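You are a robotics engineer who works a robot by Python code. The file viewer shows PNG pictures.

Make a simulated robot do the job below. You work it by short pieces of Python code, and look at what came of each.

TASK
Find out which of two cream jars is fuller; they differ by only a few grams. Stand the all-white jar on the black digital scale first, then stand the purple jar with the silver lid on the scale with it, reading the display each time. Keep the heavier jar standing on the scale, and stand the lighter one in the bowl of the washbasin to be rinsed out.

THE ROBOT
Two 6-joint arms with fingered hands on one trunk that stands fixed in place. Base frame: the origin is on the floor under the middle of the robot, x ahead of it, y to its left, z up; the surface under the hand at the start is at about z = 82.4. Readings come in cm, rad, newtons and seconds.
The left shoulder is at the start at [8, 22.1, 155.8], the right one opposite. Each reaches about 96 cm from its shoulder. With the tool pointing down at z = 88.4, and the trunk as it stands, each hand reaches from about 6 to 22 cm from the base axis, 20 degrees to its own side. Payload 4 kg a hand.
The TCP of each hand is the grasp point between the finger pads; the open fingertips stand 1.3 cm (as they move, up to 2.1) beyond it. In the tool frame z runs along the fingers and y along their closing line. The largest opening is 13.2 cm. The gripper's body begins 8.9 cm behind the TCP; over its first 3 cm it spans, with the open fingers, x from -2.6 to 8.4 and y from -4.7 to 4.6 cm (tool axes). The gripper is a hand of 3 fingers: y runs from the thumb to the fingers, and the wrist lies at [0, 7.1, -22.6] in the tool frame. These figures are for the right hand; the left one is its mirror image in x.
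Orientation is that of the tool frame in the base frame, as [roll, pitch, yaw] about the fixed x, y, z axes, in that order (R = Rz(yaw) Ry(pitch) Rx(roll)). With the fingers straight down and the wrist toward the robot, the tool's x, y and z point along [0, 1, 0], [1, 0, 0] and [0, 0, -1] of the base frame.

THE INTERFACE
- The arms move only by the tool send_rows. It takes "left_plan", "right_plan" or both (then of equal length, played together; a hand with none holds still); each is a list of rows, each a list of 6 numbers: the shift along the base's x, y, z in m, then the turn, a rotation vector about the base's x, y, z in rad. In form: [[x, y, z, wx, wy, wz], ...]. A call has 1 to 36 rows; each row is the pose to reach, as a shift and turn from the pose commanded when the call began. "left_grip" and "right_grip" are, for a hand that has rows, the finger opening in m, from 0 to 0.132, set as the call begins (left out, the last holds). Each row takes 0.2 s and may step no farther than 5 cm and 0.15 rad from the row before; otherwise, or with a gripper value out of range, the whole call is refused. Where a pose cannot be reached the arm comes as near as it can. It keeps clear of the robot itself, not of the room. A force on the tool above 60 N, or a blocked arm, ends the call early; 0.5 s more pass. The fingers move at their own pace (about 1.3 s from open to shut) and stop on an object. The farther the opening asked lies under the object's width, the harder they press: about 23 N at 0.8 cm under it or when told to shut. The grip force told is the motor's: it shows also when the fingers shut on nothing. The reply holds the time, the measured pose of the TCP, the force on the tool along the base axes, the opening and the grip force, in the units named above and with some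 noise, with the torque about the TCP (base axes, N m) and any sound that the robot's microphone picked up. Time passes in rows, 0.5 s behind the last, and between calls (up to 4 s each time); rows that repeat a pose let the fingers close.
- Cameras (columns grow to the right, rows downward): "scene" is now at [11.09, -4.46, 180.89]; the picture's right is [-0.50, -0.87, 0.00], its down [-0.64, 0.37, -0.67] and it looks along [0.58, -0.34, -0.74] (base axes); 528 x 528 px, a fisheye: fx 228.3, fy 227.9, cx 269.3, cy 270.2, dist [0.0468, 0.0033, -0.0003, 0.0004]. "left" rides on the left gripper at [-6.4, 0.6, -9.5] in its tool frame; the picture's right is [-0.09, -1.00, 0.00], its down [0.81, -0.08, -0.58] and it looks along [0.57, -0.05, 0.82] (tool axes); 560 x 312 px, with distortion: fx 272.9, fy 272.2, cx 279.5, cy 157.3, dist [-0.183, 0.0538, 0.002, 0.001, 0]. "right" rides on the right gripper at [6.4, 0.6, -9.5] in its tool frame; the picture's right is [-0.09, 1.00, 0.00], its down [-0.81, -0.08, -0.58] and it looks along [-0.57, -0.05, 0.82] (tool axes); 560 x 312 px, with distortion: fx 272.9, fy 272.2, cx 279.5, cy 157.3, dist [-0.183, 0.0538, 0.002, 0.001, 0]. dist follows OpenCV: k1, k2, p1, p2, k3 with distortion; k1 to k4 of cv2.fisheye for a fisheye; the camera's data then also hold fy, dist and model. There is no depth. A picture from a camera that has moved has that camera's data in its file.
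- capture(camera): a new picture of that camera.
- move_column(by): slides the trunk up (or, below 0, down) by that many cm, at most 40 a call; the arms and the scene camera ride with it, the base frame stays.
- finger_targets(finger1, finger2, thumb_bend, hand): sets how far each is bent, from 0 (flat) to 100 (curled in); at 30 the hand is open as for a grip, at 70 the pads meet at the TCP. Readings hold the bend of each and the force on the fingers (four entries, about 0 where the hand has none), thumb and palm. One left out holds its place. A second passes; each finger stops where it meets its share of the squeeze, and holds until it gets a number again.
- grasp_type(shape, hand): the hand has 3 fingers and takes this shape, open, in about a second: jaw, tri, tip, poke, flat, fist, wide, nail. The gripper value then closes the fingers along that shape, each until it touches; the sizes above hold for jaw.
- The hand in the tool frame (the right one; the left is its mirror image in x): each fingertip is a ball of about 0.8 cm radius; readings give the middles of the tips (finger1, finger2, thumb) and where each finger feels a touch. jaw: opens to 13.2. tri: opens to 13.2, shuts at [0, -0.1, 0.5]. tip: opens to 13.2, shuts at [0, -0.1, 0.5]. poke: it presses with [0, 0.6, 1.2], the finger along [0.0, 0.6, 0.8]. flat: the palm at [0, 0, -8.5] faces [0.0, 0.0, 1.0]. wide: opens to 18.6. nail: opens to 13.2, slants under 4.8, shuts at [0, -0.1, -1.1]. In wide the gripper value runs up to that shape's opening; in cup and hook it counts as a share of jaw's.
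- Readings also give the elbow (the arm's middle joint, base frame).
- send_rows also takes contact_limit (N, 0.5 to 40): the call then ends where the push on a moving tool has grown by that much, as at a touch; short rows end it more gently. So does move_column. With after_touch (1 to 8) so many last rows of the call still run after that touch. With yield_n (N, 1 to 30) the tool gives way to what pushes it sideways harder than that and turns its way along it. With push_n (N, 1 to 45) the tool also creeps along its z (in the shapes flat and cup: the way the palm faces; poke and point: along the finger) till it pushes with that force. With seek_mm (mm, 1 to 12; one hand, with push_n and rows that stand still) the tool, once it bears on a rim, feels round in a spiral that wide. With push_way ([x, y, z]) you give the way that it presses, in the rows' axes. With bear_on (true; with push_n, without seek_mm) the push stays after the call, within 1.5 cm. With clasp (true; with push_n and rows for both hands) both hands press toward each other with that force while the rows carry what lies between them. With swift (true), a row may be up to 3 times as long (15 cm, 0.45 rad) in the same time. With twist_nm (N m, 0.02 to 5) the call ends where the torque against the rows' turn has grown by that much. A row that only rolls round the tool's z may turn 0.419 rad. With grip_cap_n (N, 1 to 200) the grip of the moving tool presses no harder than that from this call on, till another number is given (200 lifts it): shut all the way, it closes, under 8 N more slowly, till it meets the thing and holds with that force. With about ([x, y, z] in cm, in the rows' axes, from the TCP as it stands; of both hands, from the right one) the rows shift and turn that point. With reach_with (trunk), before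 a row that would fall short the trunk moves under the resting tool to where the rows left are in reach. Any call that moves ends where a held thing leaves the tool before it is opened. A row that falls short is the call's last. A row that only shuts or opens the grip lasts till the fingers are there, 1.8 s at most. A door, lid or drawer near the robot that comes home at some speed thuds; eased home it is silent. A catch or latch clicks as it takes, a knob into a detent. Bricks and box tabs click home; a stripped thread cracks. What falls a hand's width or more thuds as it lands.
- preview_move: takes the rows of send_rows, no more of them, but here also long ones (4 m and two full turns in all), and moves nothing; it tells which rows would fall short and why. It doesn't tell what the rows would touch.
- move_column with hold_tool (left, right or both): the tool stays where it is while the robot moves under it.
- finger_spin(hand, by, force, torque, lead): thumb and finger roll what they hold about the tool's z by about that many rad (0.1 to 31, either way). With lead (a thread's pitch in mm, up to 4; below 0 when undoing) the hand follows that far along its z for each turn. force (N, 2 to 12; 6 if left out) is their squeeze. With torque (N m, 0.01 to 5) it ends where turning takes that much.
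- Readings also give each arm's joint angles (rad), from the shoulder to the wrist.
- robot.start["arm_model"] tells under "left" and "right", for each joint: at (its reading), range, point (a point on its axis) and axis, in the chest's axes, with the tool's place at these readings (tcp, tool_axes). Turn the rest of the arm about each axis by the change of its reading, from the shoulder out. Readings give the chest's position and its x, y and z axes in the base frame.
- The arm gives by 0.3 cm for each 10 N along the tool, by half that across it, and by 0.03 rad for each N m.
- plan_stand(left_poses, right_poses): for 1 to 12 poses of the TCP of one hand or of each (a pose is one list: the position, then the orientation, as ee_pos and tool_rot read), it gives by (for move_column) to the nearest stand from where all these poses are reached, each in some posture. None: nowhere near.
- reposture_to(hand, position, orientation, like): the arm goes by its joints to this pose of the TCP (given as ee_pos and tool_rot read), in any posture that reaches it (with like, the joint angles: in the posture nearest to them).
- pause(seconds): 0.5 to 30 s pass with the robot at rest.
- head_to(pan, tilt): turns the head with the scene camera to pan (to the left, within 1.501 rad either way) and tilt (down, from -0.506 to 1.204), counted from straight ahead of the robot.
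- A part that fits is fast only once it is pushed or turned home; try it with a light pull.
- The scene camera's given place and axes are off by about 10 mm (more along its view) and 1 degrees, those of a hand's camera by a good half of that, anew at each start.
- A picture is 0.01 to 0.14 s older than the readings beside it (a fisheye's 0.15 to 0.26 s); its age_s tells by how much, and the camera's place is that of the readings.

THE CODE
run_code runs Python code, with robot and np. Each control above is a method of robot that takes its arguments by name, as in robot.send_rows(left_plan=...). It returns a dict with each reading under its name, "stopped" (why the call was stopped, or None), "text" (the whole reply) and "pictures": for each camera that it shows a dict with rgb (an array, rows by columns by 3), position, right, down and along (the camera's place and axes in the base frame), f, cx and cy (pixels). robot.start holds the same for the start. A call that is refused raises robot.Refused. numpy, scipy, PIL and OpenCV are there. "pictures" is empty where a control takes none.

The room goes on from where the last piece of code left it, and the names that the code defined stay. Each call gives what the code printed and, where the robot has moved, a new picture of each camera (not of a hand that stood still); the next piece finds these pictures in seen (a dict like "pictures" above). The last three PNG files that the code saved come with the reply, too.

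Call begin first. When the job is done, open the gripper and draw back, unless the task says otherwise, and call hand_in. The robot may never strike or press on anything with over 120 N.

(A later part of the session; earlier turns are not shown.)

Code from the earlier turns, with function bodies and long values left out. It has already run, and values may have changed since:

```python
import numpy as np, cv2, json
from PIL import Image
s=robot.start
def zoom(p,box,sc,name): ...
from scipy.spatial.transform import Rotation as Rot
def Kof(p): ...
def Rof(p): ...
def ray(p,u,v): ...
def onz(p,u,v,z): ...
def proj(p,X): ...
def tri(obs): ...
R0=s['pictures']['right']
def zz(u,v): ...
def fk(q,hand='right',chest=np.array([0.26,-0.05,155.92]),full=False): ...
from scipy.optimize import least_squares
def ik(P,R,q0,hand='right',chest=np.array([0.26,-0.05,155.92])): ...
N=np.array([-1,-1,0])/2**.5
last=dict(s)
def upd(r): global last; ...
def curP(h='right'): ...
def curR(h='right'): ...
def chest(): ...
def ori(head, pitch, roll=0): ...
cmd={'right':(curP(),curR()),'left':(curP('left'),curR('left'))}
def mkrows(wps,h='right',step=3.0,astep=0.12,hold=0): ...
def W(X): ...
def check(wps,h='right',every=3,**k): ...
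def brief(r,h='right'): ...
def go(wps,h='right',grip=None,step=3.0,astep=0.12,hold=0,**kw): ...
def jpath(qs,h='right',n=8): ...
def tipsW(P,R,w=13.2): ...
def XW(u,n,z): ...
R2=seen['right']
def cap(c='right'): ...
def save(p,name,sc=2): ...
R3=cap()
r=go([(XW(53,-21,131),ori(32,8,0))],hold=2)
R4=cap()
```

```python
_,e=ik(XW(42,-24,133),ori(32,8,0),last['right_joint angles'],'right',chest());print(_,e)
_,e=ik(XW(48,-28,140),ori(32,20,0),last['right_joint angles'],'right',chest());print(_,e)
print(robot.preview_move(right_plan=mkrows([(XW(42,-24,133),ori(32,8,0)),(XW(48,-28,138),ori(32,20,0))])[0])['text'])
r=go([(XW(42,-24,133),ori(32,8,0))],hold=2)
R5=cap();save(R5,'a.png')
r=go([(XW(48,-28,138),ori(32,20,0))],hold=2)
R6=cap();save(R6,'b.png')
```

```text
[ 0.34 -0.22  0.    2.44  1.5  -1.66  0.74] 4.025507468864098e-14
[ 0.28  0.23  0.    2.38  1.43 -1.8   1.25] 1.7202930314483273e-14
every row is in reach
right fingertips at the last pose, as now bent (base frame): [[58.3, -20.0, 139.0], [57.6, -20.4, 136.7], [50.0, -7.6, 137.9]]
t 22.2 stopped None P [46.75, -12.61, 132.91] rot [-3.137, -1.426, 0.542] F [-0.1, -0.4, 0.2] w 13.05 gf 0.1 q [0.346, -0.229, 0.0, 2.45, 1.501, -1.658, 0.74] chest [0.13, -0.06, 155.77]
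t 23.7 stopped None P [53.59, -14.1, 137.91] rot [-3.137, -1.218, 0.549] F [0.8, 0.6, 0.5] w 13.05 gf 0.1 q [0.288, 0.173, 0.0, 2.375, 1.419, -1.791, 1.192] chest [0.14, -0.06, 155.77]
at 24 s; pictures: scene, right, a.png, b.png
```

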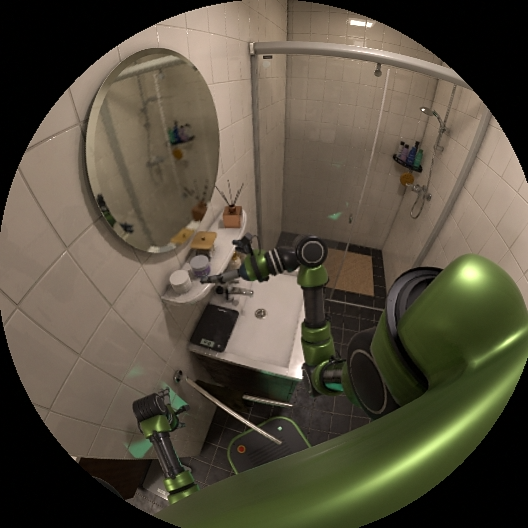

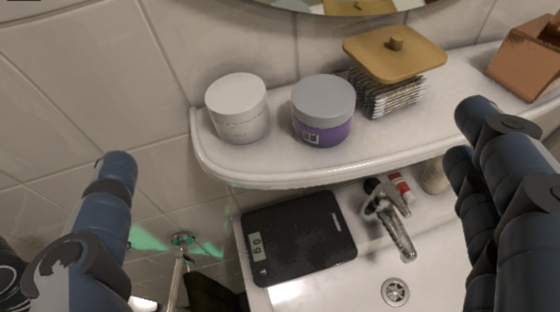

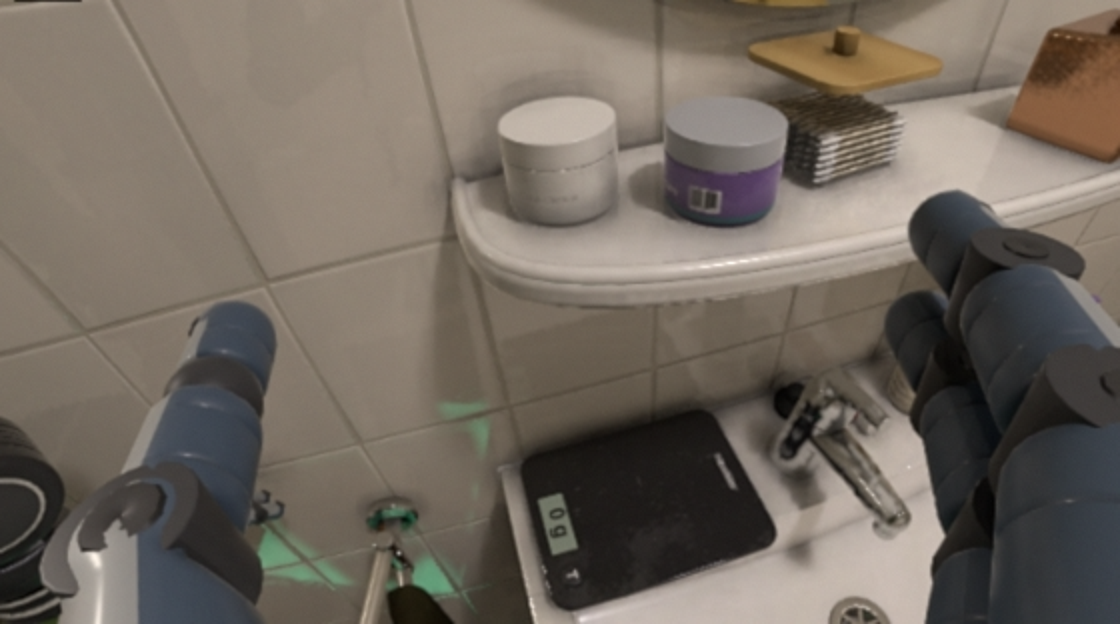

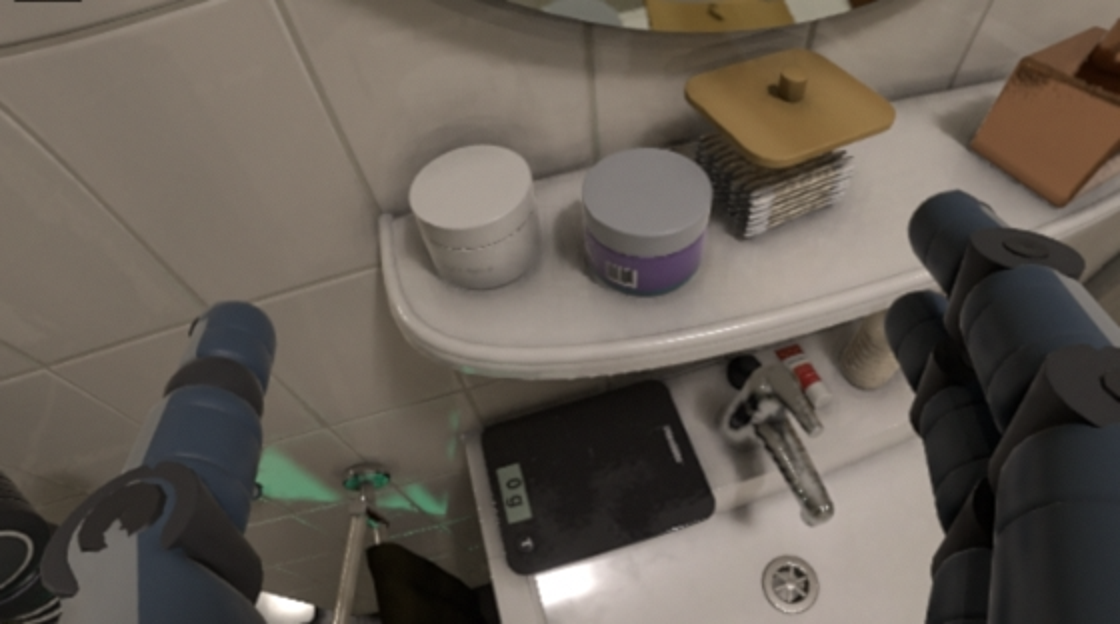

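```python
from PIL import ImageDraw
def gridzoom(p,box,sc,gamma=1.0,step=10):
    a=p['rgb'].astype(float)/255;a=(a**gamma*255).astype(np.uint8)
    im=Image.fromarray(a).crop(box);im=im.resize((int(im.width*sc),int(im.height*sc)),Image.BICUBIC)
    d=ImageDraw.Draw(im)
    for x in range((box[0]+step-1)//step*step,box[2],step):
        X=(x-box[0]+.5)*sc;d.line([(X,0),(X,8)],fill=(255,255,0))
        if x%(2*step)==0:d.text((X+2,8),str(x),fill=(255,255,0))
    for y in range((box[1]+step-1)//step*step,box[3],step):
        Y=(y-box[1]+.5)*sc;d.line([(0,Y),(8,Y)],fill=(255,255,0))
        if y%(2*step)==0:d.text((10,Y-5),str(y),fill=(255,255,0))
    return im
def h2(u,v): return (u/2-.25,v/2-.25)
F={
'drain':[(R0,347,148),(R2,371.5,189.5),(R3,*h2(764,591)),(R6,*h2(790,584))],
'T':[(R2,146.3,177.8),(R3,*h2(398,514)),(R4,*h2(444,568)),(R5,*h2(571,577)),(R6,*h2(526,544))],
'dispA':[(R2,90+247/4.5-.4,40+399/4.5-.4),(R3,*h2(405,428)),(R4,*h2(448,486)),(R5,*h2(561,493)),(R6,*h2(518,463))],
'dispB':[(R2,90+281/4.5-.4,40+542/4.5-.4),(R3,*h2(412,484)),(R4,*h2(456,541)),(R5,*h2(577,548)),(R6,*h2(530,517))],
'logo':[(R2,90+763/4.5-.4,40+242/4.5-.4),(R3,*h2(595,403)),(R4,*h2(614,468)),(R5,*h2(725,471)),(R6,*h2(673,444))],
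'tile1':[(R2,90+12/4.5-.4,40+135/4.5-.4),(R3,*h2(343,324)),(R4,*h2(394,399)),(R5,*h2(511,405))],
'tile2':[(R3,*h2(38,153)),(R4,*h2(131,274)),(R5,*h2(266,283))],
'tile3':[(R3,*h2(509,285)),(R4,*h2(541,361)),(R5,*h2(654,369))],
'tile4':[(R3,*h2(665,245)),(R4,*h2(681,324)),(R5,*h2(782,334))],
'barcode':[(R4,*h2(483,183)),(R5,*h2(704,200)),(R6,*h2(621,274))],
'wtop':[(R4,*h2(350,112)),(R5,*h2(557,120)),(R6,*h2(471,186))],
'ptop':[(R4,*h2(509,103)),(R5,*h2(726,121)),(R6,*h2(647,192))],
'knob':[(R5,*h2(847,32)),(R6,*h2(794,77))],
'shelfend':[(R4,*h2(295,173)),(R5,*h2(457,180)),(R6,*h2(386,215))],
'basincorner':[(R2,90+93/4.5,40+385/4.5),(R3,*h2(349,408)),(R4,*h2(394,461)),(R5,*h2(498,468)),(R6,*h2(460,436))],
'spout':[(R2,373,90),(R3,*h2(772,430)),(R4,*h2(764,521)),(R5,*h2(895,515)),(R6,*h2(818,510))],
'diffcorner':[(R4,*h2(873,101)),(R5,*h2(1007,126)),(R6,*h2(972,145))],
'diffcorner2':[(R4,*h2(960,140)),(R6,*h2(1060,206))],
}
for k,o in F.items():
    X,res=tri(o);print(k,X,W(X),[list(map(float,x)) for x in res])
gridzoom(R4,(130,0,390,130),5).save('a.png');gridzoom(R5,(220,0,480,130),5).save('b.png');gridzoom(R6,(190,15,450,165),5).save('c.png')
```

```text
drain [ 65.6  -32.16  79.56] [ 69.13 -23.64  79.56] [[-6.5, -0.7], [2.2, 0.4], [1.1, -1.3], [-1.0, -2.5]]
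T [53.36 -5.79 92.16] [ 41.83 -33.63  92.16] [[1.4, 1.0], [-0.5, -1.1], [0.2, -1.1], [0.6, -0.5], [-0.8, 1.6]]
dispA [60.25 -0.53 91.61] [ 42.98 -42.23  91.61] [[1.6, 0.2], [0.1, -0.8], [-0.4, -1.3], [0.0, -0.0], [-0.6, 1.7]]
dispB [56.03 -4.76 91.67] [ 42.99 -36.25  91.67] [[2.0, 0.3], [-0.7, -0.5], [-0.7, -1.4], [0.1, -0.1], [0.0, 1.5]]
logo [ 69.84 -13.98  91.47] [ 59.27 -39.5   91.47] [[2.2, 0.3], [-0.0, -0.8], [-0.2, -1.5], [0.0, 0.1], [-1.2, 1.5]]
tile1 [62.27  5.25 99.8 ] [ 40.31 -47.74  99.8 ] [[0.1, -0.6], [0.5, -0.1], [-0.6, -0.9], [0.1, 1.3]]
tile2 [ 52.3   16.14 119.19] [ 25.57 -48.39 119.19] [[-0.1, -0.1], [-0.0, -0.0], [0.1, 0.0]]
tile3 [72.85 -4.63 99.24] [ 54.79 -48.24  99.24] [[0.4, -0.3], [-0.6, -0.1], [0.2, 0.4]]
tile4 [ 83.18 -14.9   99.36] [ 69.35 -48.28  99.36] [[-0.3, 0.6], [-0.8, -0.0], [1.1, -0.5]]
barcode [ 64.18 -10.46 124.97] [ 52.78 -37.99 124.97] [[1.7, -1.2], [-0.7, -0.4], [-1.0, 1.6]]
wtop [ 63.72  -2.   128.33] [ 46.47 -43.64 128.33] [[1.5, -1.5], [-0.9, -0.0], [-0.6, 1.6]]
ptop [ 67.39 -10.4  128.08] [ 55.   -40.3  128.08] [[1.3, -1.3], [-0.6, 0.1], [-0.7, 1.2]]
knob [ 76.42 -15.04 131.18] [ 64.67 -43.41 131.18] [[-0.0, 0.1], [0.0, -0.0]]
shelfend [ 63.45   6.31 123.08] [ 40.41 -49.33 123.08] [[1.0, -0.7], [-0.5, -0.3], [-0.4, 1.1]]
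basincorner [60.23  7.5  90.03] [ 37.28 -47.89  90.03] [[0.7, 0.5], [-0.2, -0.7], [0.0, -1.3], [-0.1, 0.2], [0.0, 1.2]]
spout [ 67.52 -28.61  97.92] [ 67.98 -27.52  97.92] [[4.6, -2.2], [0.3, 1.0], [0.2, -2.3], [-1.7, 1.4], [-1.7, 0.5]]
diffcorner [ 87.69 -27.29 123.24] [ 81.3  -42.71 123.24] [[1.5, -0.5], [-0.5, -0.6], [-1.2, 1.0]]
diffcorner2 [ 84.   -33.22 123.16] [ 82.89 -35.91 123.16] [[1.7, -0.9], [-2.0, 0.6]]
at 24 s; pictures: a.png, b.png, c.png
```

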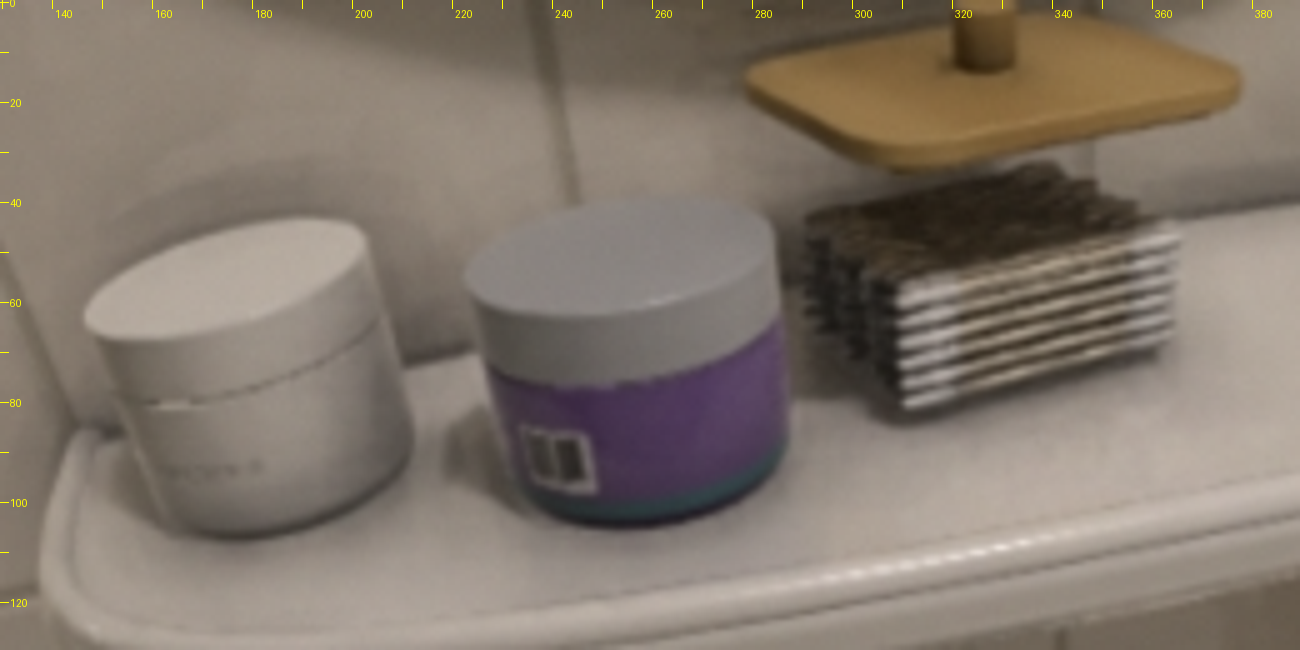

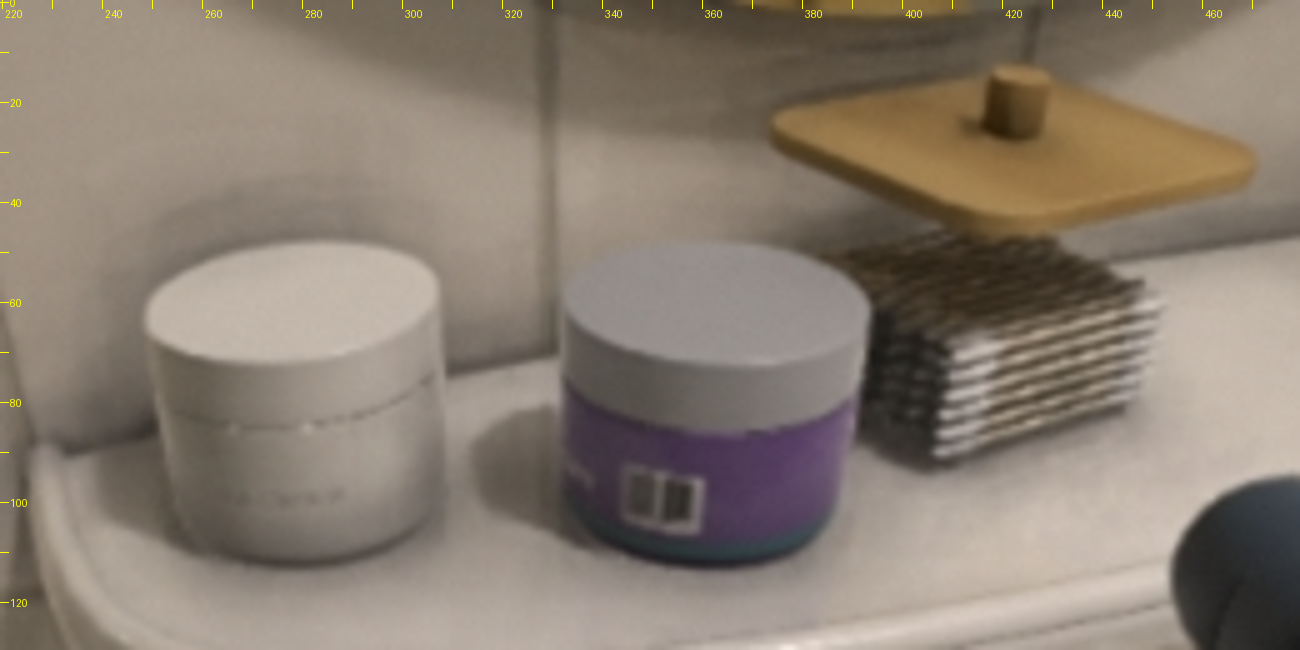

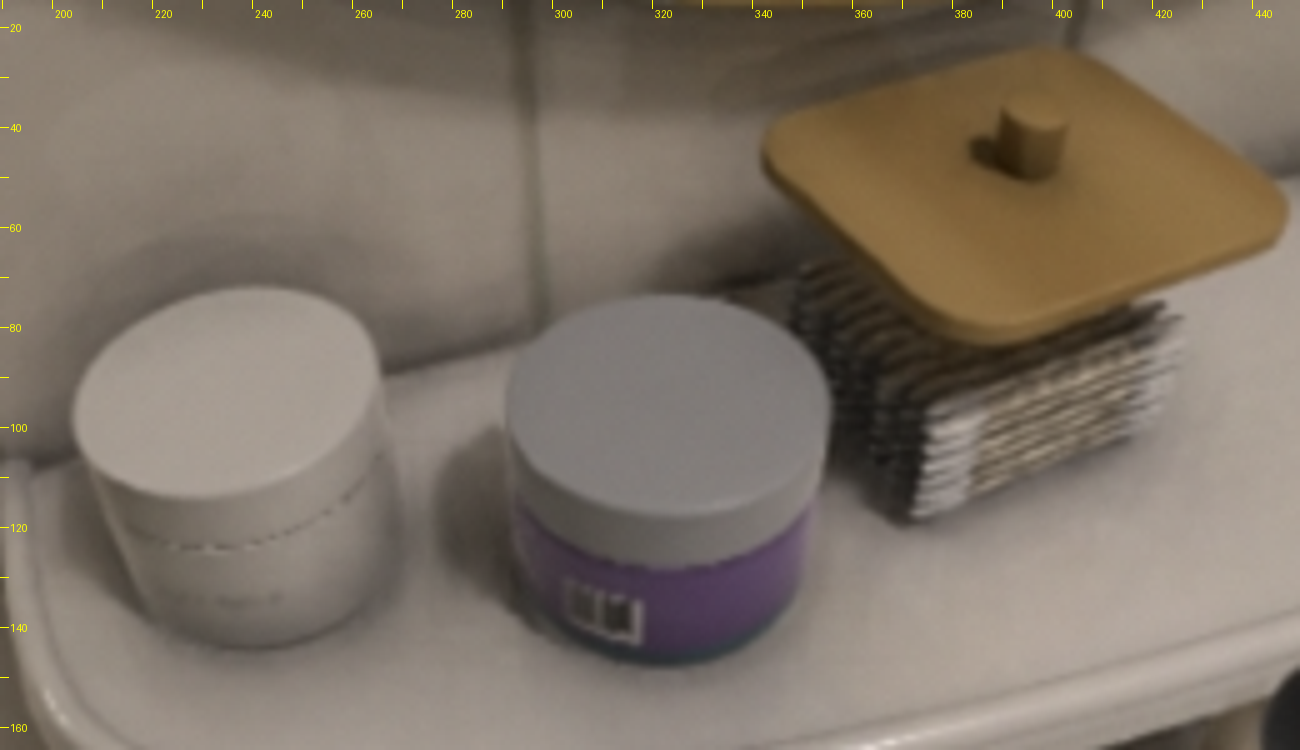

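```python
views=[R0,R2,R3,R4,R5,R6]
def vid(p): return [i for i,v in enumerate(views) if v is p][0]
def corr(p,he,dv=np.zeros(6)):
    q=dict(p);Rc=Rof(p)
    R=Rc@Rot.from_rotvec(he[3:]+dv[3:]).as_matrix()
    q['position']=p['position']+Rc@(he[:3]+dv[:3]);q['right'],q['down'],q['along']=R.T
    return q
# nominal camera in tool frame
CT=dict(R0);CT['position']=np.array([6.4,.6,-9.5])
Rt0=Rot.from_euler('xyz',s['right_tool_rot']).as_matrix()
CT['right'],CT['down'],CT['along']=(Rt0.T@Rof(R0)).T;CT['position']=Rt0.T@(R0['position']-np.array(s['right_ee_pos']))
print(CT['position'],Rof(CT))
tips=np.array(last['right_fingertips']);print(tips,proj(CT,tips))
im=gridzoom(R6,(60,80,520,220),3,0.7);d=ImageDraw.Draw(im)
for u,v in proj(CT,tips): 
    x,y=(u-60+.5)*3,(v-80+.5)*3;d.ellipse([x-4,y-4,x+4,y+4],outline='red')
im.save('a.png')
names=[k for k in F if k not in('spout','wtop','ptop')]
X0=np.array([tri(F[k])[0] for k in names])
def resid(x):
    he=x[:6];dv=x[6:6+6*len(views)].reshape(-1,6);X=x[6+6*len(views):].reshape(-1,3)
    cv=[corr(v,he,dv[i]) for i,v in enumerate(views)];r=[]
    for k,Xk in zip(names,X):
        for p,u,v in F[k]: r+=list((proj(cv[vid(p)],Xk)[0]-[u,v])/0.5)
    r+=list(he[:3]/0.4)+list(he[3:]/0.008)+list((dv/np.array([.06,.06,.06,.002,.002,.002])).ravel())
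    return np.array(r)
sol=least_squares(resid,np.r_[np.zeros(6+6*len(views)),X0.ravel()]);x=sol.x
HE=x[:6];DV=x[6:6+6*len(views)].reshape(-1,6);print(sol.cost,HE[:3],np.degrees(HE[3:]));print(DV[:,:3],np.degrees(DV[:,3:]))
for k,Xk in zip(names,x[6+6*len(views):].reshape(-1,3)): print(k,Xk,W(Xk))
print(proj(corr(CT,HE),tips))
```

```text
[ 6.18  0.54 -9.54] [[-0.09 -0.81 -0.57]
 [ 1.   -0.07 -0.05]
 [ 0.   -0.58  0.82]]
[[ 1.14  7.36  0.48]
 [-1.17  7.38  0.47]
 [-0.04 -7.55  0.43]] [[449.85 107.05]
 [438.66 151.75]
 [121.82 155.9 ]]
27.294302479562788 [-0.18 -0.23  0.95] [ 0.54 -0.19  0.22]
[[-0.01  0.    0.  ]
 [ 0.03  0.   -0.02]
 [ 0.01  0.02  0.05]
 [ 0.02 -0.03  0.02]
 [-0.01 -0.04 -0.05]
 [-0.04  0.04  0.03]] [[-0.01 -0.02  0.  ]
 [ 0.01  0.01  0.03]
 [-0.05  0.06  0.04]
 [ 0.15  0.02 -0.  ]
 [ 0.01 -0.   -0.04]
 [-0.07 -0.09 -0.01]]
drain [ 65.47 -30.96  80.76] [ 68.19 -24.4   80.76]
T [54.41 -4.52 91.19] [ 41.67 -35.27  91.19]
dispA [61.37  0.76 90.82] [ 42.86 -43.94  90.82]
dispB [57.1  -3.49 90.77] [ 42.85 -37.9   90.77]
logo [ 71.02 -12.91  90.69] [ 59.35 -41.09  90.69]
tile1 [63.64  6.88 98.92] [ 40.13 -49.87  98.92]
tile2 [ 53.19  17.25 119.04] [ 25.41 -49.81 119.04]
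tile3 [74.26 -3.37 98.57] [ 54.89 -50.13  98.57]
tile4 [ 84.88 -13.79  98.56] [ 69.77 -50.27  98.56]
barcode [ 64.58  -9.86 124.94] [ 52.64 -38.69 124.94]
knob [ 75.67 -14.47 131.38] [ 63.74 -43.28 131.38]
shelfend [ 63.87   6.65 123.24] [ 40.46 -49.87 123.24]
basincorner [61.38  8.91 89.28] [ 37.1  -49.71  89.28]
diffcorner [ 87.44 -26.42 123.34] [ 80.51 -43.15 123.34]
diffcorner2 [ 83.67 -32.21 123.24] [ 81.94 -36.39 123.24]
[[468.93 110.44]
 [455.39 158.3 ]
 [114.75 163.99]]
at 24 s; pictures: a.png
```

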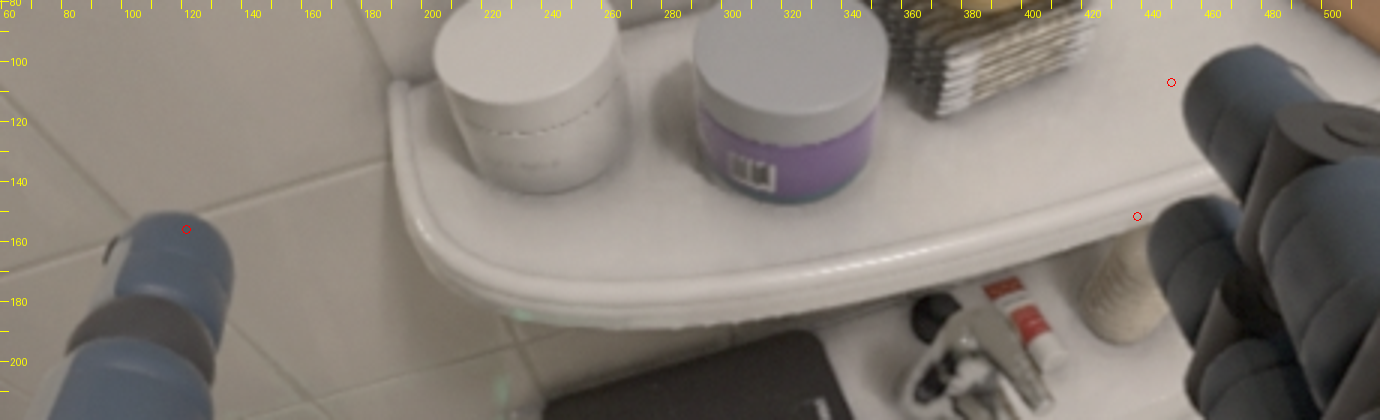

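```python
CT['position']=np.array([6.4,.6,-9.5])
tipobs=np.array([[475,114],[460,163],[117,169.]]);tipT=np.array([[1.2,7.38,.48],[-1.2,7.38,.48],[0,-7.5,.41]])
def resid2(x): return np.r_[resid(x),((proj(corr(CT,x[:6]),tipT)-tipobs)/2).ravel()]
sol=least_squares(resid2,x);x=sol.x
HE=x[:6];DV=x[6:6+6*len(views)].reshape(-1,6);print(sol.cost,HE[:3],np.degrees(HE[3:]));print(proj(corr(CT,HE),tipT))
for k,Xk in zip(names,x[6+6*len(views):].reshape(-1,3)): print(k,Xk,W(Xk))
C0,C2,C3,C4,C5,C6=[corr(v,HE,DV[i]) for i,v in enumerate(views)]
def zp(box,sc,pts): return [(box[0]+(a+.5)/sc-.5,box[1]+(b+.5)/sc-.5) for a,b in pts]
b4,b5,b6=(130,0),(220,0),(190,15)
def fitcirc(obs,x0):
    def f(x):
        r=[]
        for p,pts in obs:
            for u,v in pts:
                X=onz(p,u,v,x[2]);r.append(np.hypot(*(X[:2]-x[:2]))-x[3])
        return r
    so=least_squares(f,x0);return so.x,np.std(so.fun)
wt=[(C4,zp(b4,5,[(86,318),(150,340),(250,320),(330,285),(366,242),(310,218),(200,238),(120,277)])),
    (C5,zp(b5,5,[(146,320),(190,355),(260,364),(370,345),(438,292),(400,253),(320,240),(210,262)])),
    (C6,zp(b6,5,[(74,415),(110,478),(195,498),(300,470),(378,375),(345,312),(255,287),(140,325)]))]
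pt=[(C4,zp(b4,5,[(467,277),(510,310),(590,318),(700,295),(774,238),(730,204),(650,198),(530,224)])),
    (C5,zp(b5,5,[(564,295),(620,345),(740,365),(830,350),(869,310),(810,258),(700,240),(610,255)])),
    (C6,zp(b6,5,[(505,400),(550,480),(670,516),(780,485),(831,405),(780,326),(665,294),(560,322)]))]
WJ,e=fitcirc(wt,[64,-2,128,3]);print('white',WJ,W(WJ[:3]),e)
PJ,e=fitcirc(pt,[67,-10,128,3]);print('purple',PJ,W(PJ[:3]),e)
def zfromrad(p,u,v,J,r):
    d=ray(p,u,v);o=p['position'][:2]-J[:2];a=d[:2]@d[:2];b=2*o@d[:2];c=o@o-r*r
    t=(-b-np.sqrt(max(b*b-4*a*c,0)))/(2*a);return (p['position']+t*d)[2]
for p,b,w_,p_ in[(C4,b4,(250,538),(630,527)),(C5,b5,(305,566),(715,566)),(C6,b6,(255,648),(668,664))]:
    print([zfromrad(p,*zp(b,5,[w_])[0],WJ,WJ[3]-dr) for dr in(0,.3)],[zfromrad(p,*zp(b,5,[p_])[0],PJ,PJ[3]-dr) for dr in (0,.3)])
X,res=tri([(C4,*zp(b4,5,[(985,65)])[0]),(C5,*zp(b5,5,[(1017,130)])[0]),(C6,*zp(b6,5,[(1030,165)])[0])]);print('lid',W(X),res)
for q in zp(b6,5,[(762,150),(785,120),(800,215),(940,318),(1000,330),(1270,230),(1288,200),(1050,47)]): print(W(onz(C6,*q,X[2])))
print('buds',W(tri([(C4,*zp(b4,5,[(905,408)])[0]),(C5,*zp(b5,5,[(938,455)])[0]),(C6,*zp(b6,5,[(915,515)])[0])])[0]))
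print('shelf edge',[W(onz(C6,*h2(u,v),123.5)).round(1).tolist() for u,v in [(385,260),(400,315),(450,355),(530,368),(650,350),(800,312),(900,283)]])
print('scale',[W(onz(C2,*zp((90,40),4.5,[q])[0],90.7)).round(1).tolist() for q in [(135,375),(170,325),(680,100),(735,112),(925,365),(912,422),(260,738),(200,715)]])
print('spout',W(tri([(C2,373,90),(C3,*h2(772,430)),(C4,*h2(764,521)),(C5,*h2(895,515)),(C6,*h2(818,510))])[0]))
```

```text
28.338519225129804 [-0.4  -0.25  1.13] [ 0.47 -0.1   0.27]
[[474.65 114.01]
 [459.22 163.3 ]
 [117.23 168.38]]
drain [ 65.21 -30.74  81.1 ] [ 67.85 -24.37  81.1 ]
T [54.38 -4.36 91.12] [ 41.54 -35.37  91.12]
dispA [61.35  0.91 90.73] [ 42.74 -44.02  90.73]
dispB [57.07 -3.34 90.7 ] [ 42.72 -37.99  90.7 ]
logo [ 70.94 -12.77  90.64] [ 59.2  -41.13  90.64]
tile1 [63.65  7.05 98.78] [ 40.02 -49.99  98.78]
tile2 [ 53.25  17.48 118.89] [ 25.3  -50.01 118.89]
tile3 [74.21 -3.23 98.47] [ 54.76 -50.19  98.47]
tile4 [ 84.8  -13.66  98.47] [ 69.62 -50.3   98.47]
barcode [ 64.55  -9.68 124.84] [ 52.48 -38.8  124.84]
knob [ 75.6  -14.29 131.27] [ 63.56 -43.35 131.27]
shelfend [ 63.88   6.82 123.11] [ 40.35 -49.99 123.11]
basincorner [61.38  9.05 89.17] [ 37.   -49.8   89.17]
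diffcorner [ 87.31 -26.25 123.25] [ 80.3  -43.18 123.25]
diffcorner2 [ 83.53 -32.01 123.17] [ 81.7  -36.43 123.17]
white [ 64.21  -1.29 128.27   3.25] [ 46.31 -44.49 128.27] 0.07096541200001935
purple [ 67.78  -9.58 128.03   3.24] [ 54.7  -41.15 128.03] 0.08205877809338841
[np.float64(123.32106266550204), np.float64(123.14229243563211)] [np.float64(123.27024677280228), np.float64(123.08291733789258)]
[np.float64(123.3691132815111), np.float64(123.17038201266062)] [np.float64(123.36108474889639), np.float64(123.15908283023415)]
[np.float64(123.52828552549266), np.float64(123.1429549051742)] [np.float64(123.45323462736171), np.float64(123.05291866330161)]
lid [ 63.66 -43.29 130.1 ] [array([ 0.4, -0.7]), array([-0.4,  0.2]), array([-0.1,  0.4])]
[ 58.56 -45.7  130.1 ]
[ 59.53 -46.65 130.1 ]
[ 58.29 -43.23 130.1 ]
[ 59.36 -39.37 130.1 ]
[ 60.26 -38.71 130.1 ]
[ 67.33 -39.85 130.1 ]
[ 68.41 -40.64 130.1 ]
[ 66.93 -47.68 130.1 ]
buds [ 60.33 -39.94 123.74]
shelf edge [[40.2, -45.6, 123.5], [40.7, -41.2, 123.5], [43.0, -37.7, 123.5], [46.8, -35.7, 123.5], [52.6, -34.8, 123.5], [60.8, -34.5, 123.5], [67.1, -34.4, 123.5]]
scale [[39.3, -47.5, 90.7], [40.7, -49.1, 90.7], [59.7, -49.4, 90.7], [61.1, -47.6, 90.7], [61.0, -34.1, 90.7], [59.7, -32.5, 90.7], [40.8, -32.3, 90.7], [39.4, -33.7, 90.7]]
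spout [ 67.82 -28.83  97.3 ]
at 24 s; pictures: none, as the robot has not moved
```

```python
q=last['right_joint angles']
for nm,P in [('white',XW(46.3,-44.5,126)),('purple',XW(54.7,-41.15,126)),('scaleW',XW(55.3,-42.2,93.6)),('scaleP',XW(47.3,-39.7,93.6)),('bowl',XW(56,-20,85))]:
    for hd,pi in [(0,35),(0,45),(-20,40),(-20,50),(-20,60)]:
        qq,e=ik(P,ori(hd,pi),[0.2,0.1,0,1.8,1.2,-1.6,0.6],'right',chest());pts=fk(qq,'right',chest(),True)[2]
        print(nm,hd,pi,qq,'%.2f'%e,'wrist',W(pts[5]),'elb',W(pts[3]))
```

```text
white 0 35 [-0.35  0.21  0.    2.05  0.43 -1.22  1.63] 0.00 wrist [ 38.24 -26.43 138.93] elb [ 26.1   -0.42 119.95]
white 0 45 [-0.33  0.31  0.    2.01  0.45 -1.42  1.75] 0.00 wrist [ 40.02 -28.22 141.94] elb [ 27.88  -3.51 121.3 ]
white -20 40 [-0.49  0.29  0.    1.99 -0.01 -1.23  2.07] 0.00 wrist [ 33.63 -30.78 140.49] elb [ 25.38  -3.67 120.97]
white -20 50 [-0.44  0.38  0.    1.96  0.1  -1.4   2.13] 0.00 wrist [ 36.15 -31.96 143.27] elb [ 26.99  -6.23 122.34]
white -20 60 [-0.39  0.46  0.    1.89  0.22 -1.54  2.21] 0.00 wrist [ 39.07 -33.32 145.53] elb [ 28.86  -8.53 123.96]
purple 0 35 [-0.13  0.25  0.    2.    0.61 -1.29  1.47] 0.00 wrist [ 46.63 -23.08 138.93] elb [ 29.01  -0.08 120.37]
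purple 0 45 [-0.12  0.35  0.    1.95  0.61 -1.48  1.61] 0.00 wrist [ 48.42 -24.87 141.94] elb [ 31.26  -2.82 121.86]
purple -20 40 [-0.28  0.3   0.    1.99  0.19 -1.24  1.9 ] 0.00 wrist [ 42.03 -27.43 140.49] elb [ 28.25  -2.62 121.04]
purple -20 50 [-0.24  0.39  0.    1.94  0.27 -1.42  1.99] 0.00 wrist [ 44.55 -28.61 143.27] elb [ 30.35  -5.08 122.55]
purple -20 60 [-0.21  0.48  0.    1.86  0.35 -1.56  2.07] 0.00 wrist [ 47.47 -29.97 145.53] elb [ 32.59  -7.27 124.37]
scaleW 0 35 [-0.14  0.2   0.    1.08  1.19 -0.64  0.56] 0.00 wrist [ 47.23 -24.13 106.53] elb [ 28.02   1.13 119.84]
scaleW 0 45 [-0.13  0.25  0.    1.11  0.96 -0.77  0.89] 0.00 wrist [ 49.02 -25.92 109.55] elb [ 29.05  -0.07 120.37]
scaleW -20 40 [-0.28  0.22  0.    1.11  0.57 -0.33  1.42] 0.00 wrist [ 42.63 -28.49 108.09] elb [ 26.95  -0.27 120.03]
scaleW -20 50 [-0.24  0.26  0.    1.13  0.53 -0.54  1.57] 0.00 wrist [ 45.15 -29.66 110.87] elb [ 28.11  -1.38 120.58]
scaleW -20 60 [-0.21  0.33  0.    1.1   0.55 -0.72  1.65] 0.00 wrist [ 48.06 -31.02 113.13] elb [ 29.82  -3.09 121.57]
scaleP 0 35 [-0.27  0.01  0.    1.32  1.08 -0.54  0.73] 0.00 wrist [ 39.23 -21.63 106.53] elb [ 23.26   6.47 118.34]
scaleP 0 45 [-0.25  0.05  0.    1.36  0.85 -0.71  1.06] 0.00 wrist [ 41.02 -23.42 109.55] elb [ 24.11   5.17 118.55]
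scaleP -20 40 [-0.43  0.05  0.    1.32  0.15 -0.32  1.9 ] 0.00 wrist [ 34.63 -25.98 108.09] elb [ 23.18   4.74 118.54]
scaleP -20 50 [-0.38  0.09  0.    1.36  0.3  -0.53  1.85] 0.00 wrist [ 37.15 -27.16 110.87] elb [ 23.96   3.63 118.77]
scaleP -20 60 [-0.33  0.14  0.    1.36  0.4  -0.73  1.87] 0.00 wrist [ 40.07 -28.52 113.13] elb [ 25.19   1.91 119.23]
bowl 0 35 [ 0.36 -0.06  0.    1.12  1.33 -1.01  0.07] 0.00 wrist [47.93 -1.93 97.94] elb [ 22.53   9.52 118.13]
bowl 0 45 [ 0.33 -0.05  0.    1.21  1.12 -1.05  0.39] 0.00 wrist [ 49.72  -3.72 100.95] elb [ 22.91   9.3  118.15]
bowl -20 40 [ 0.15 -0.14  0.    1.25  1.33 -0.56  0.44] 0.00 wrist [43.32 -6.29 99.5 ] elb [ 20.08  10.95 118.13]
bowl -20 50 [ 0.17 -0.11  0.    1.31  1.02 -0.69  0.84] 0.00 wrist [ 45.84  -7.46 102.28] elb [ 20.97  10.28 118.1 ]
bowl -20 60 [ 0.18 -0.05  0.    1.33  0.86 -0.85  1.1 ] 0.00 wrist [ 48.76  -8.82 104.53] elb [ 22.72   9.08 118.15]
at 24 s; pictures: none, as the robot has not moved
```

```python
Rw=ori(0,42);Pw=np.array([WJ[0],WJ[1],126.0])
wp=[(Pw-10*Rw[:,2]+np.array([0,0,2.]),Rw)]
check(wp,every=2)
r=go(wp,grip=0.08,step=2,hold=3)
print(r['right_fingertips'],r['right_bend'])
R7=cap();C7=corr(R7,HE)
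def circ(J,z=None,r=None,n=40):
    a=np.linspace(0,2*np.pi,n);r=r or J[3];z=J[2] if z is None else z
    return np.stack([J[0]+r*np.cos(a),J[1]+r*np.sin(a),z+0*a],1)
def overlay(C,curves,name,sc=2.5,gamma=0.8,box=None):
    box=box or (0,0,C['rgb'].shape[1],C['rgb'].shape[0])
    im=gridzoom(C,box,sc,gamma,step=20 if sc<4 else 10);d=ImageDraw.Draw(im)
    for c in curves:
        for u,v in proj(C,c):
            x,y=(u-box[0]+.5)*sc,(v-box[1]+.5)*sc;d.ellipse([x-1.5,y-1.5,x+1.5,y+1.5],fill='red')
    im.save(name)
overlay(C7,[circ(WJ),circ(PJ)],'a.png')
```

```text
0 q [ 0.18  0.17  0.    2.4   1.26 -1.73  1.29] err 0.0 tcpW [ 46.84 -29.87 137.45] wristW [ 47.2   -7.98 146.37] elbW [ 29.55   4.31 119.51]
2 q [-0.06  0.19  0.    2.44  0.9  -1.66  1.54] err 0.0 tcpW [ 44.53 -33.62 136.35] wristW [ 41.61 -13.12 147.76] elbW [ 28.43   1.88 119.74]
4 q [-0.3   0.27  0.    2.38  0.54 -1.65  1.78] err 0.0 tcpW [ 42.22 -37.36 135.24] wristW [ 36.52 -19.1  149.14] elbW [ 27.53  -1.98 120.67]
5 q [-0.4   0.32  0.    2.33  0.38 -1.66  1.89] err 0.0 tcpW [ 41.06 -39.23 134.69] wristW [ 34.21 -22.37 149.78] elbW [ 26.94  -4.26 121.44]
6 every row is in reach
right fingertips at the last pose, as now bent (base frame): [[57.8, -8.7, 135.3], [56.2, -8.7, 133.5], [57.0, 6.2, 134.4]]
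t 25.8 stopped None P [56.63, -1.16, 134.69] rot [3.127, -0.835, 0.011] F [1.1, -1.5, 0.3] w 8.07 gf 0.1 q [-0.415, 0.321, 0.0, 2.337, 0.365, -1.67, 1.895] chest [0.18, -0.03, 155.77]
[[1.18, 4.8, 0.45], [-1.18, 4.82, 0.52], [-0.02, -4.85, 0.4]] [46.0, 46.0, 46.0]
at 26 s; pictures: scene, right, a.png
```

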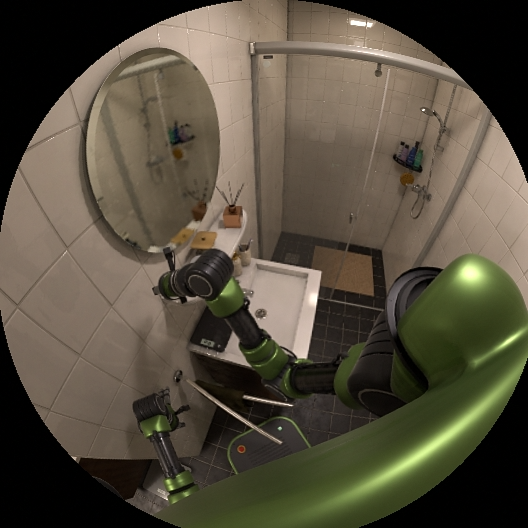

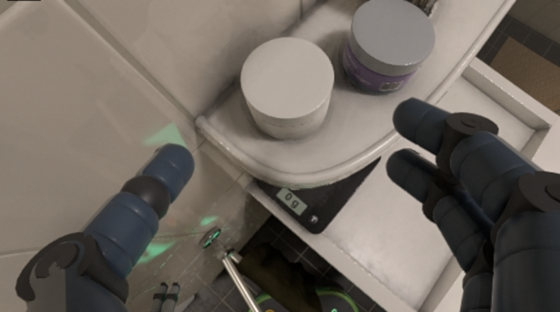

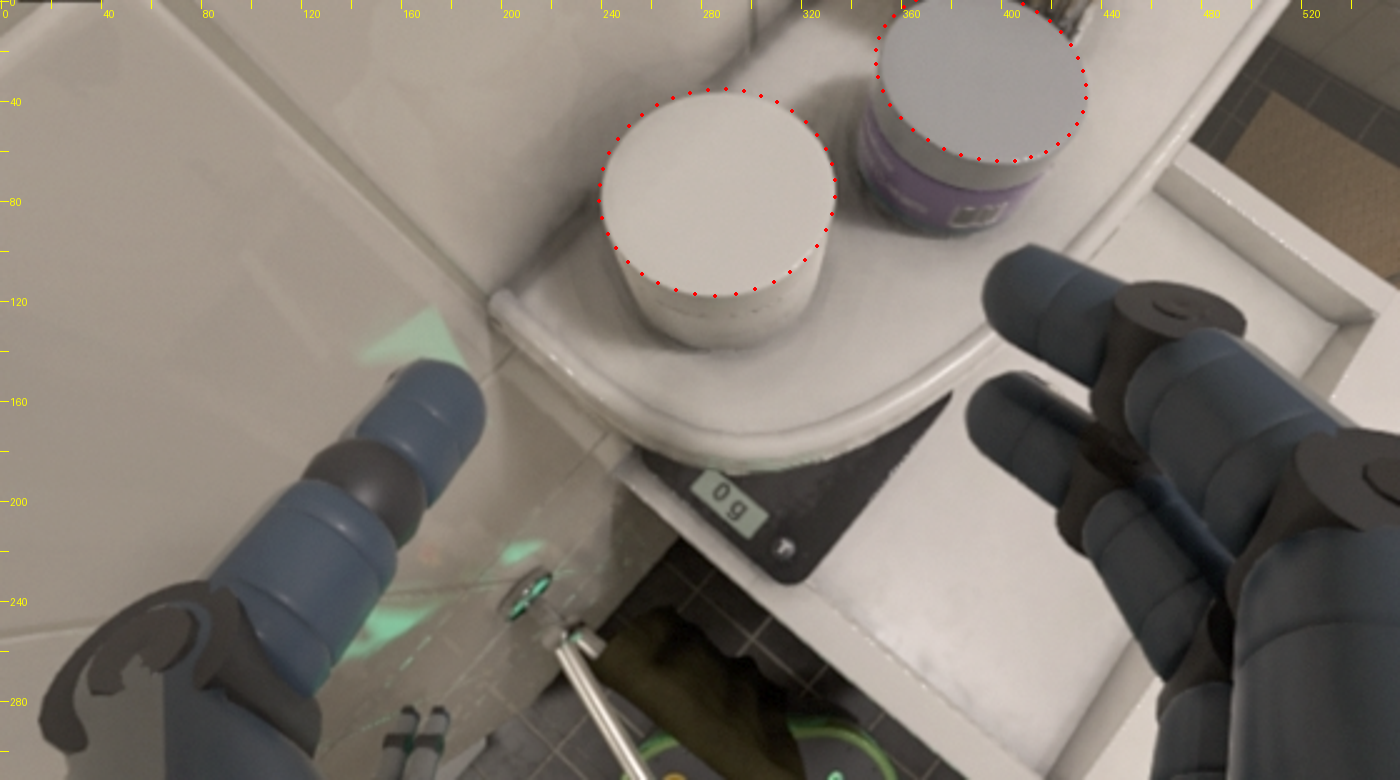

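```python
CTc=corr(CT,HE)
def onx(u,v,x):
    d=ray(CTc,u,v);return CTc['position']+d*(x-CTc['position'][0])/d[0]
for nm,(u,v),xx in [('f1 tip',(1035,295),1.2),('f1 j2 cap',(1180,308),2.2),('f1 j2',(1160,360),1.2),('f1 j1cap',(1390,470),2.3),('f1 mid out',(1290,385),1.2),('f1 mid in',(1170,470),1.2),('th tip',(432,408),0),('th j2',(368,490),0),('th j2 out',(305,465),0),('th j2 in',(420,520),0),('th j1',(180,720),0),('th j1 out',(45,700),0.5),('th in',(320,740),0)]:
    print(nm,onx(u/2.5-.3,v/2.5-.3,xx))
```

```text
f1 tip [1.2  4.79 0.46]
f1 j2 cap [ 2.2   5.43 -1.92]
f1 j2 [ 1.2   5.7  -1.51]
f1 j1cap [ 2.3   5.43 -4.91]
f1 mid out [ 1.2   7.08 -2.27]
f1 mid in [ 1.2   4.63 -3.54]
th tip [ 0.   -4.87  0.48]
th j2 [ 0.   -5.22 -1.51]
th j2 out [ 0.   -6.63 -0.83]
th j2 in [ 0.   -4.16 -2.18]
th j1 [ 0.   -6.08 -5.17]
th j1 out [ 0.5  -7.4  -5.22]
th in [ 0.   -4.25 -5.33]
at 26 s; pictures: none, as the robot has not moved
```

```python
def handpts(w=8.0):
    d=(w-8)/2;out=[]
    ch=np.array([[4.82+d,.48,.88],[5.45+.85*d,-1.8,1.1],[5.7+.55*d,-5,1.4],[3.6,-8.5,1.4]])
    for xx,sg in[(1.2,1),(-1.2,1),(0,-1)]:
        for a,b in zip(ch[:-1],ch[1:]):
            for t in np.linspace(0,1,5):
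                c=a+(b-a)*t;out.append([xx,sg*c[0],c[1],c[2]])
    for xx in(-2.6,8.4):
        for yy in((-4.7,0,4.6) if xx<0 else (-2,2.6)):
            for z_ in(-8.9,-12): out.append([xx,yy,z_,0])
    return np.array(out)
def dcyl(X,c,r,z0,z1):
    dr=np.hypot(X[:,0]-c[0],X[:,1]-c[1])-r;dz=np.maximum(X[:,2]-z1,z0-X[:,2])
    return np.where((dr>0)&(dz>0),np.hypot(dr,dz),np.maximum(dr,dz))
def dbox(X):
    w=W(X);a=np.radians(-6.5);du,dn=w[:,0]-63.55,w[:,1]+43.25
    p=np.abs(np.stack([du*np.cos(a)+dn*np.sin(a),-du*np.sin(a)+dn*np.cos(a)],1))-[4.9-1,4.15-1]
    dr=np.linalg.norm(np.maximum(p,0),axis=1)+np.minimum(p.max(1),0)-1;dz=X[:,2]-130.2
    return np.where((dr>0)&(dz>0),np.hypot(dr,dz),np.maximum(dr,dz))
def clear(P,R,w,zs,jars,box=False):
    H=handpts(w);X=P+H[:,:3]@R.T;rr=H[:,3]
    o={'wall':(X@N+50.1-rr).min(),'surf':(X[:,2]-zs-rr).min()}
    for i,c in enumerate(jars): o['jar%d'%i]=(dcyl(X,c,3.25,zs,zs+5.15)-rr).min()
    if box:o['box']=(dbox(X)-rr).min()
    return {k:round(float(v),2) for k,v in o.items()}
for w_ in (7.6,8.0):
  for hd in(0,-5,-10,-15):
    for pi in (35,42): print('white',w_,hd,pi,clear(Pw,ori(hd,pi),w_,123.1,[PJ,WJ]))
Pp=np.array([PJ[0],PJ[1],126.])
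for hd in(-10,-20,-30,-40):
    for pi in (40,50): print('purple',hd,pi,clear(Pp,ori(hd,pi),8.4,123.1,[PJ],True))
```

```text
white 7.6 0 35 {'wall': 1.19, 'surf': 0.76, 'jar0': 0.3, 'jar1': 0.5}
white 7.6 0 42 {'wall': 1.21, 'surf': 0.81, 'jar0': 0.26, 'jar1': 0.5}
white 7.6 -5 35 {'wall': 0.94, 'surf': 0.76, 'jar0': 0.48, 'jar1': 0.5}
white 7.6 -5 42 {'wall': 0.96, 'surf': 0.81, 'jar0': 0.43, 'jar1': 0.5}
white 7.6 -10 35 {'wall': 0.72, 'surf': 0.76, 'jar0': 0.72, 'jar1': 0.5}
white 7.6 -10 42 {'wall': 0.74, 'surf': 0.81, 'jar0': 0.66, 'jar1': 0.5}
white 7.6 -15 35 {'wall': 0.54, 'surf': 0.76, 'jar0': 1.01, 'jar1': 0.5}
white 7.6 -15 42 {'wall': 0.55, 'surf': 0.81, 'jar0': 0.94, 'jar1': 0.5}
white 8.0 0 35 {'wall': 1.05, 'surf': 0.76, 'jar0': 0.14, 'jar1': 0.7}
white 8.0 0 42 {'wall': 1.07, 'surf': 0.81, 'jar0': 0.09, 'jar1': 0.7}
white 8.0 -5 35 {'wall': 0.79, 'surf': 0.76, 'jar0': 0.34, 'jar1': 0.7}
white 8.0 -5 42 {'wall': 0.81, 'surf': 0.81, 'jar0': 0.29, 'jar1': 0.7}
white 8.0 -10 35 {'wall': 0.56, 'surf': 0.76, 'jar0': 0.61, 'jar1': 0.7}
white 8.0 -10 42 {'wall': 0.58, 'surf': 0.81, 'jar0': 0.54, 'jar1': 0.7}
white 8.0 -15 35 {'wall': 0.36, 'surf': 0.76, 'jar0': 0.92, 'jar1': 0.7}
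white 8.0 -15 42 {'wall': 0.38, 'surf': 0.81, 'jar0': 0.85, 'jar1': 0.7}
purple -10 40 {'wall': 3.75, 'surf': 0.79, 'jar0': 0.9, 'box': 0.62}
purple -10 50 {'wall': 3.78, 'surf': 0.88, 'jar0': 0.9, 'box': 0.54}
purple -20 40 {'wall': 3.34, 'surf': 0.79, 'jar0': 0.9, 'box': 1.51}
purple -20 50 {'wall': 3.25, 'surf': 0.88, 'jar0': 0.9, 'box': 1.43}
purple -30 40 {'wall': 2.78, 'surf': 0.79, 'jar0': 0.9, 'box': 2.38}
purple -30 50 {'wall': 2.72, 'surf': 0.88, 'jar0': 0.9, 'box': 2.3}
purple -40 40 {'wall': 2.1, 'surf': 0.79, 'jar0': 0.9, 'box': 2.82}
purple -40 50 {'wall': 2.04, 'surf': 0.88, 'jar0': 0.9, 'box': 2.88}
at 26 s; pictures: none, as the robot has not moved
```

```python
Rw=ori(-10,40)
for d_ in (8,6,4,3,2,1,0): print(d_,clear(Pw-d_*Rw[:,2],Rw,7.7,123.1,[PJ,WJ]))
r=go([(Pw-9*Rw[:,2],Rw)],grip=0.077,step=1.5,astep=.06)
r=go([(Pw-4*Rw[:,2],Rw)],step=1,hold=2,contact_limit=4)
print(r['right_fingertips'],cmd['right'][0])
R8=cap();C8=corr(R8,HE)
overlay(C8,[circ(WJ),circ(PJ)],'a.png')
```

```text
8 {'wall': 4.21, 'surf': 5.93, 'jar0': 7.04, 'jar1': 4.02}
6 {'wall': 3.33, 'surf': 4.65, 'jar0': 5.18, 'jar1': 2.43}
4 {'wall': 2.45, 'surf': 3.36, 'jar0': 3.43, 'jar1': 1.15}
3 {'wall': 2.01, 'surf': 2.72, 'jar0': 2.64, 'jar1': 0.71}
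2 {'wall': 1.58, 'surf': 2.08, 'jar0': 1.94, 'jar1': 0.56}
1 {'wall': 1.14, 'surf': 1.43, 'jar0': 1.28, 'jar1': 0.55}
0 {'wall': 0.7, 'surf': 0.79, 'jar0': 0.65, 'jar1': 0.55}
t 27.5 stopped None P [57.32, 0.01, 131.79] rot [3.135, -0.87, -0.168] F [-0.1, -1.0, 0.4] w 7.73 gf 0.0 q [-0.532, 0.258, 0.0, 2.276, 0.106, -1.487, 1.995] chest [0.21, -0.05, 155.81]
t 30.0 stopped None P [61.06, -0.84, 128.67] rot [3.135, -0.87, -0.168] F [0.1, 0.5, -0.2] w 7.73 gf 0.0 q [-0.463, 0.253, 0.0, 2.155, 0.171, -1.368, 1.934] chest [0.23, -0.06, 155.81]
[[1.18, 4.49, 0.48], [-1.27, 4.62, 0.55], [0.04, -4.67, 0.42]] [ 61.19  -0.76 128.57]
at 30 s; pictures: scene, right, a.png
```

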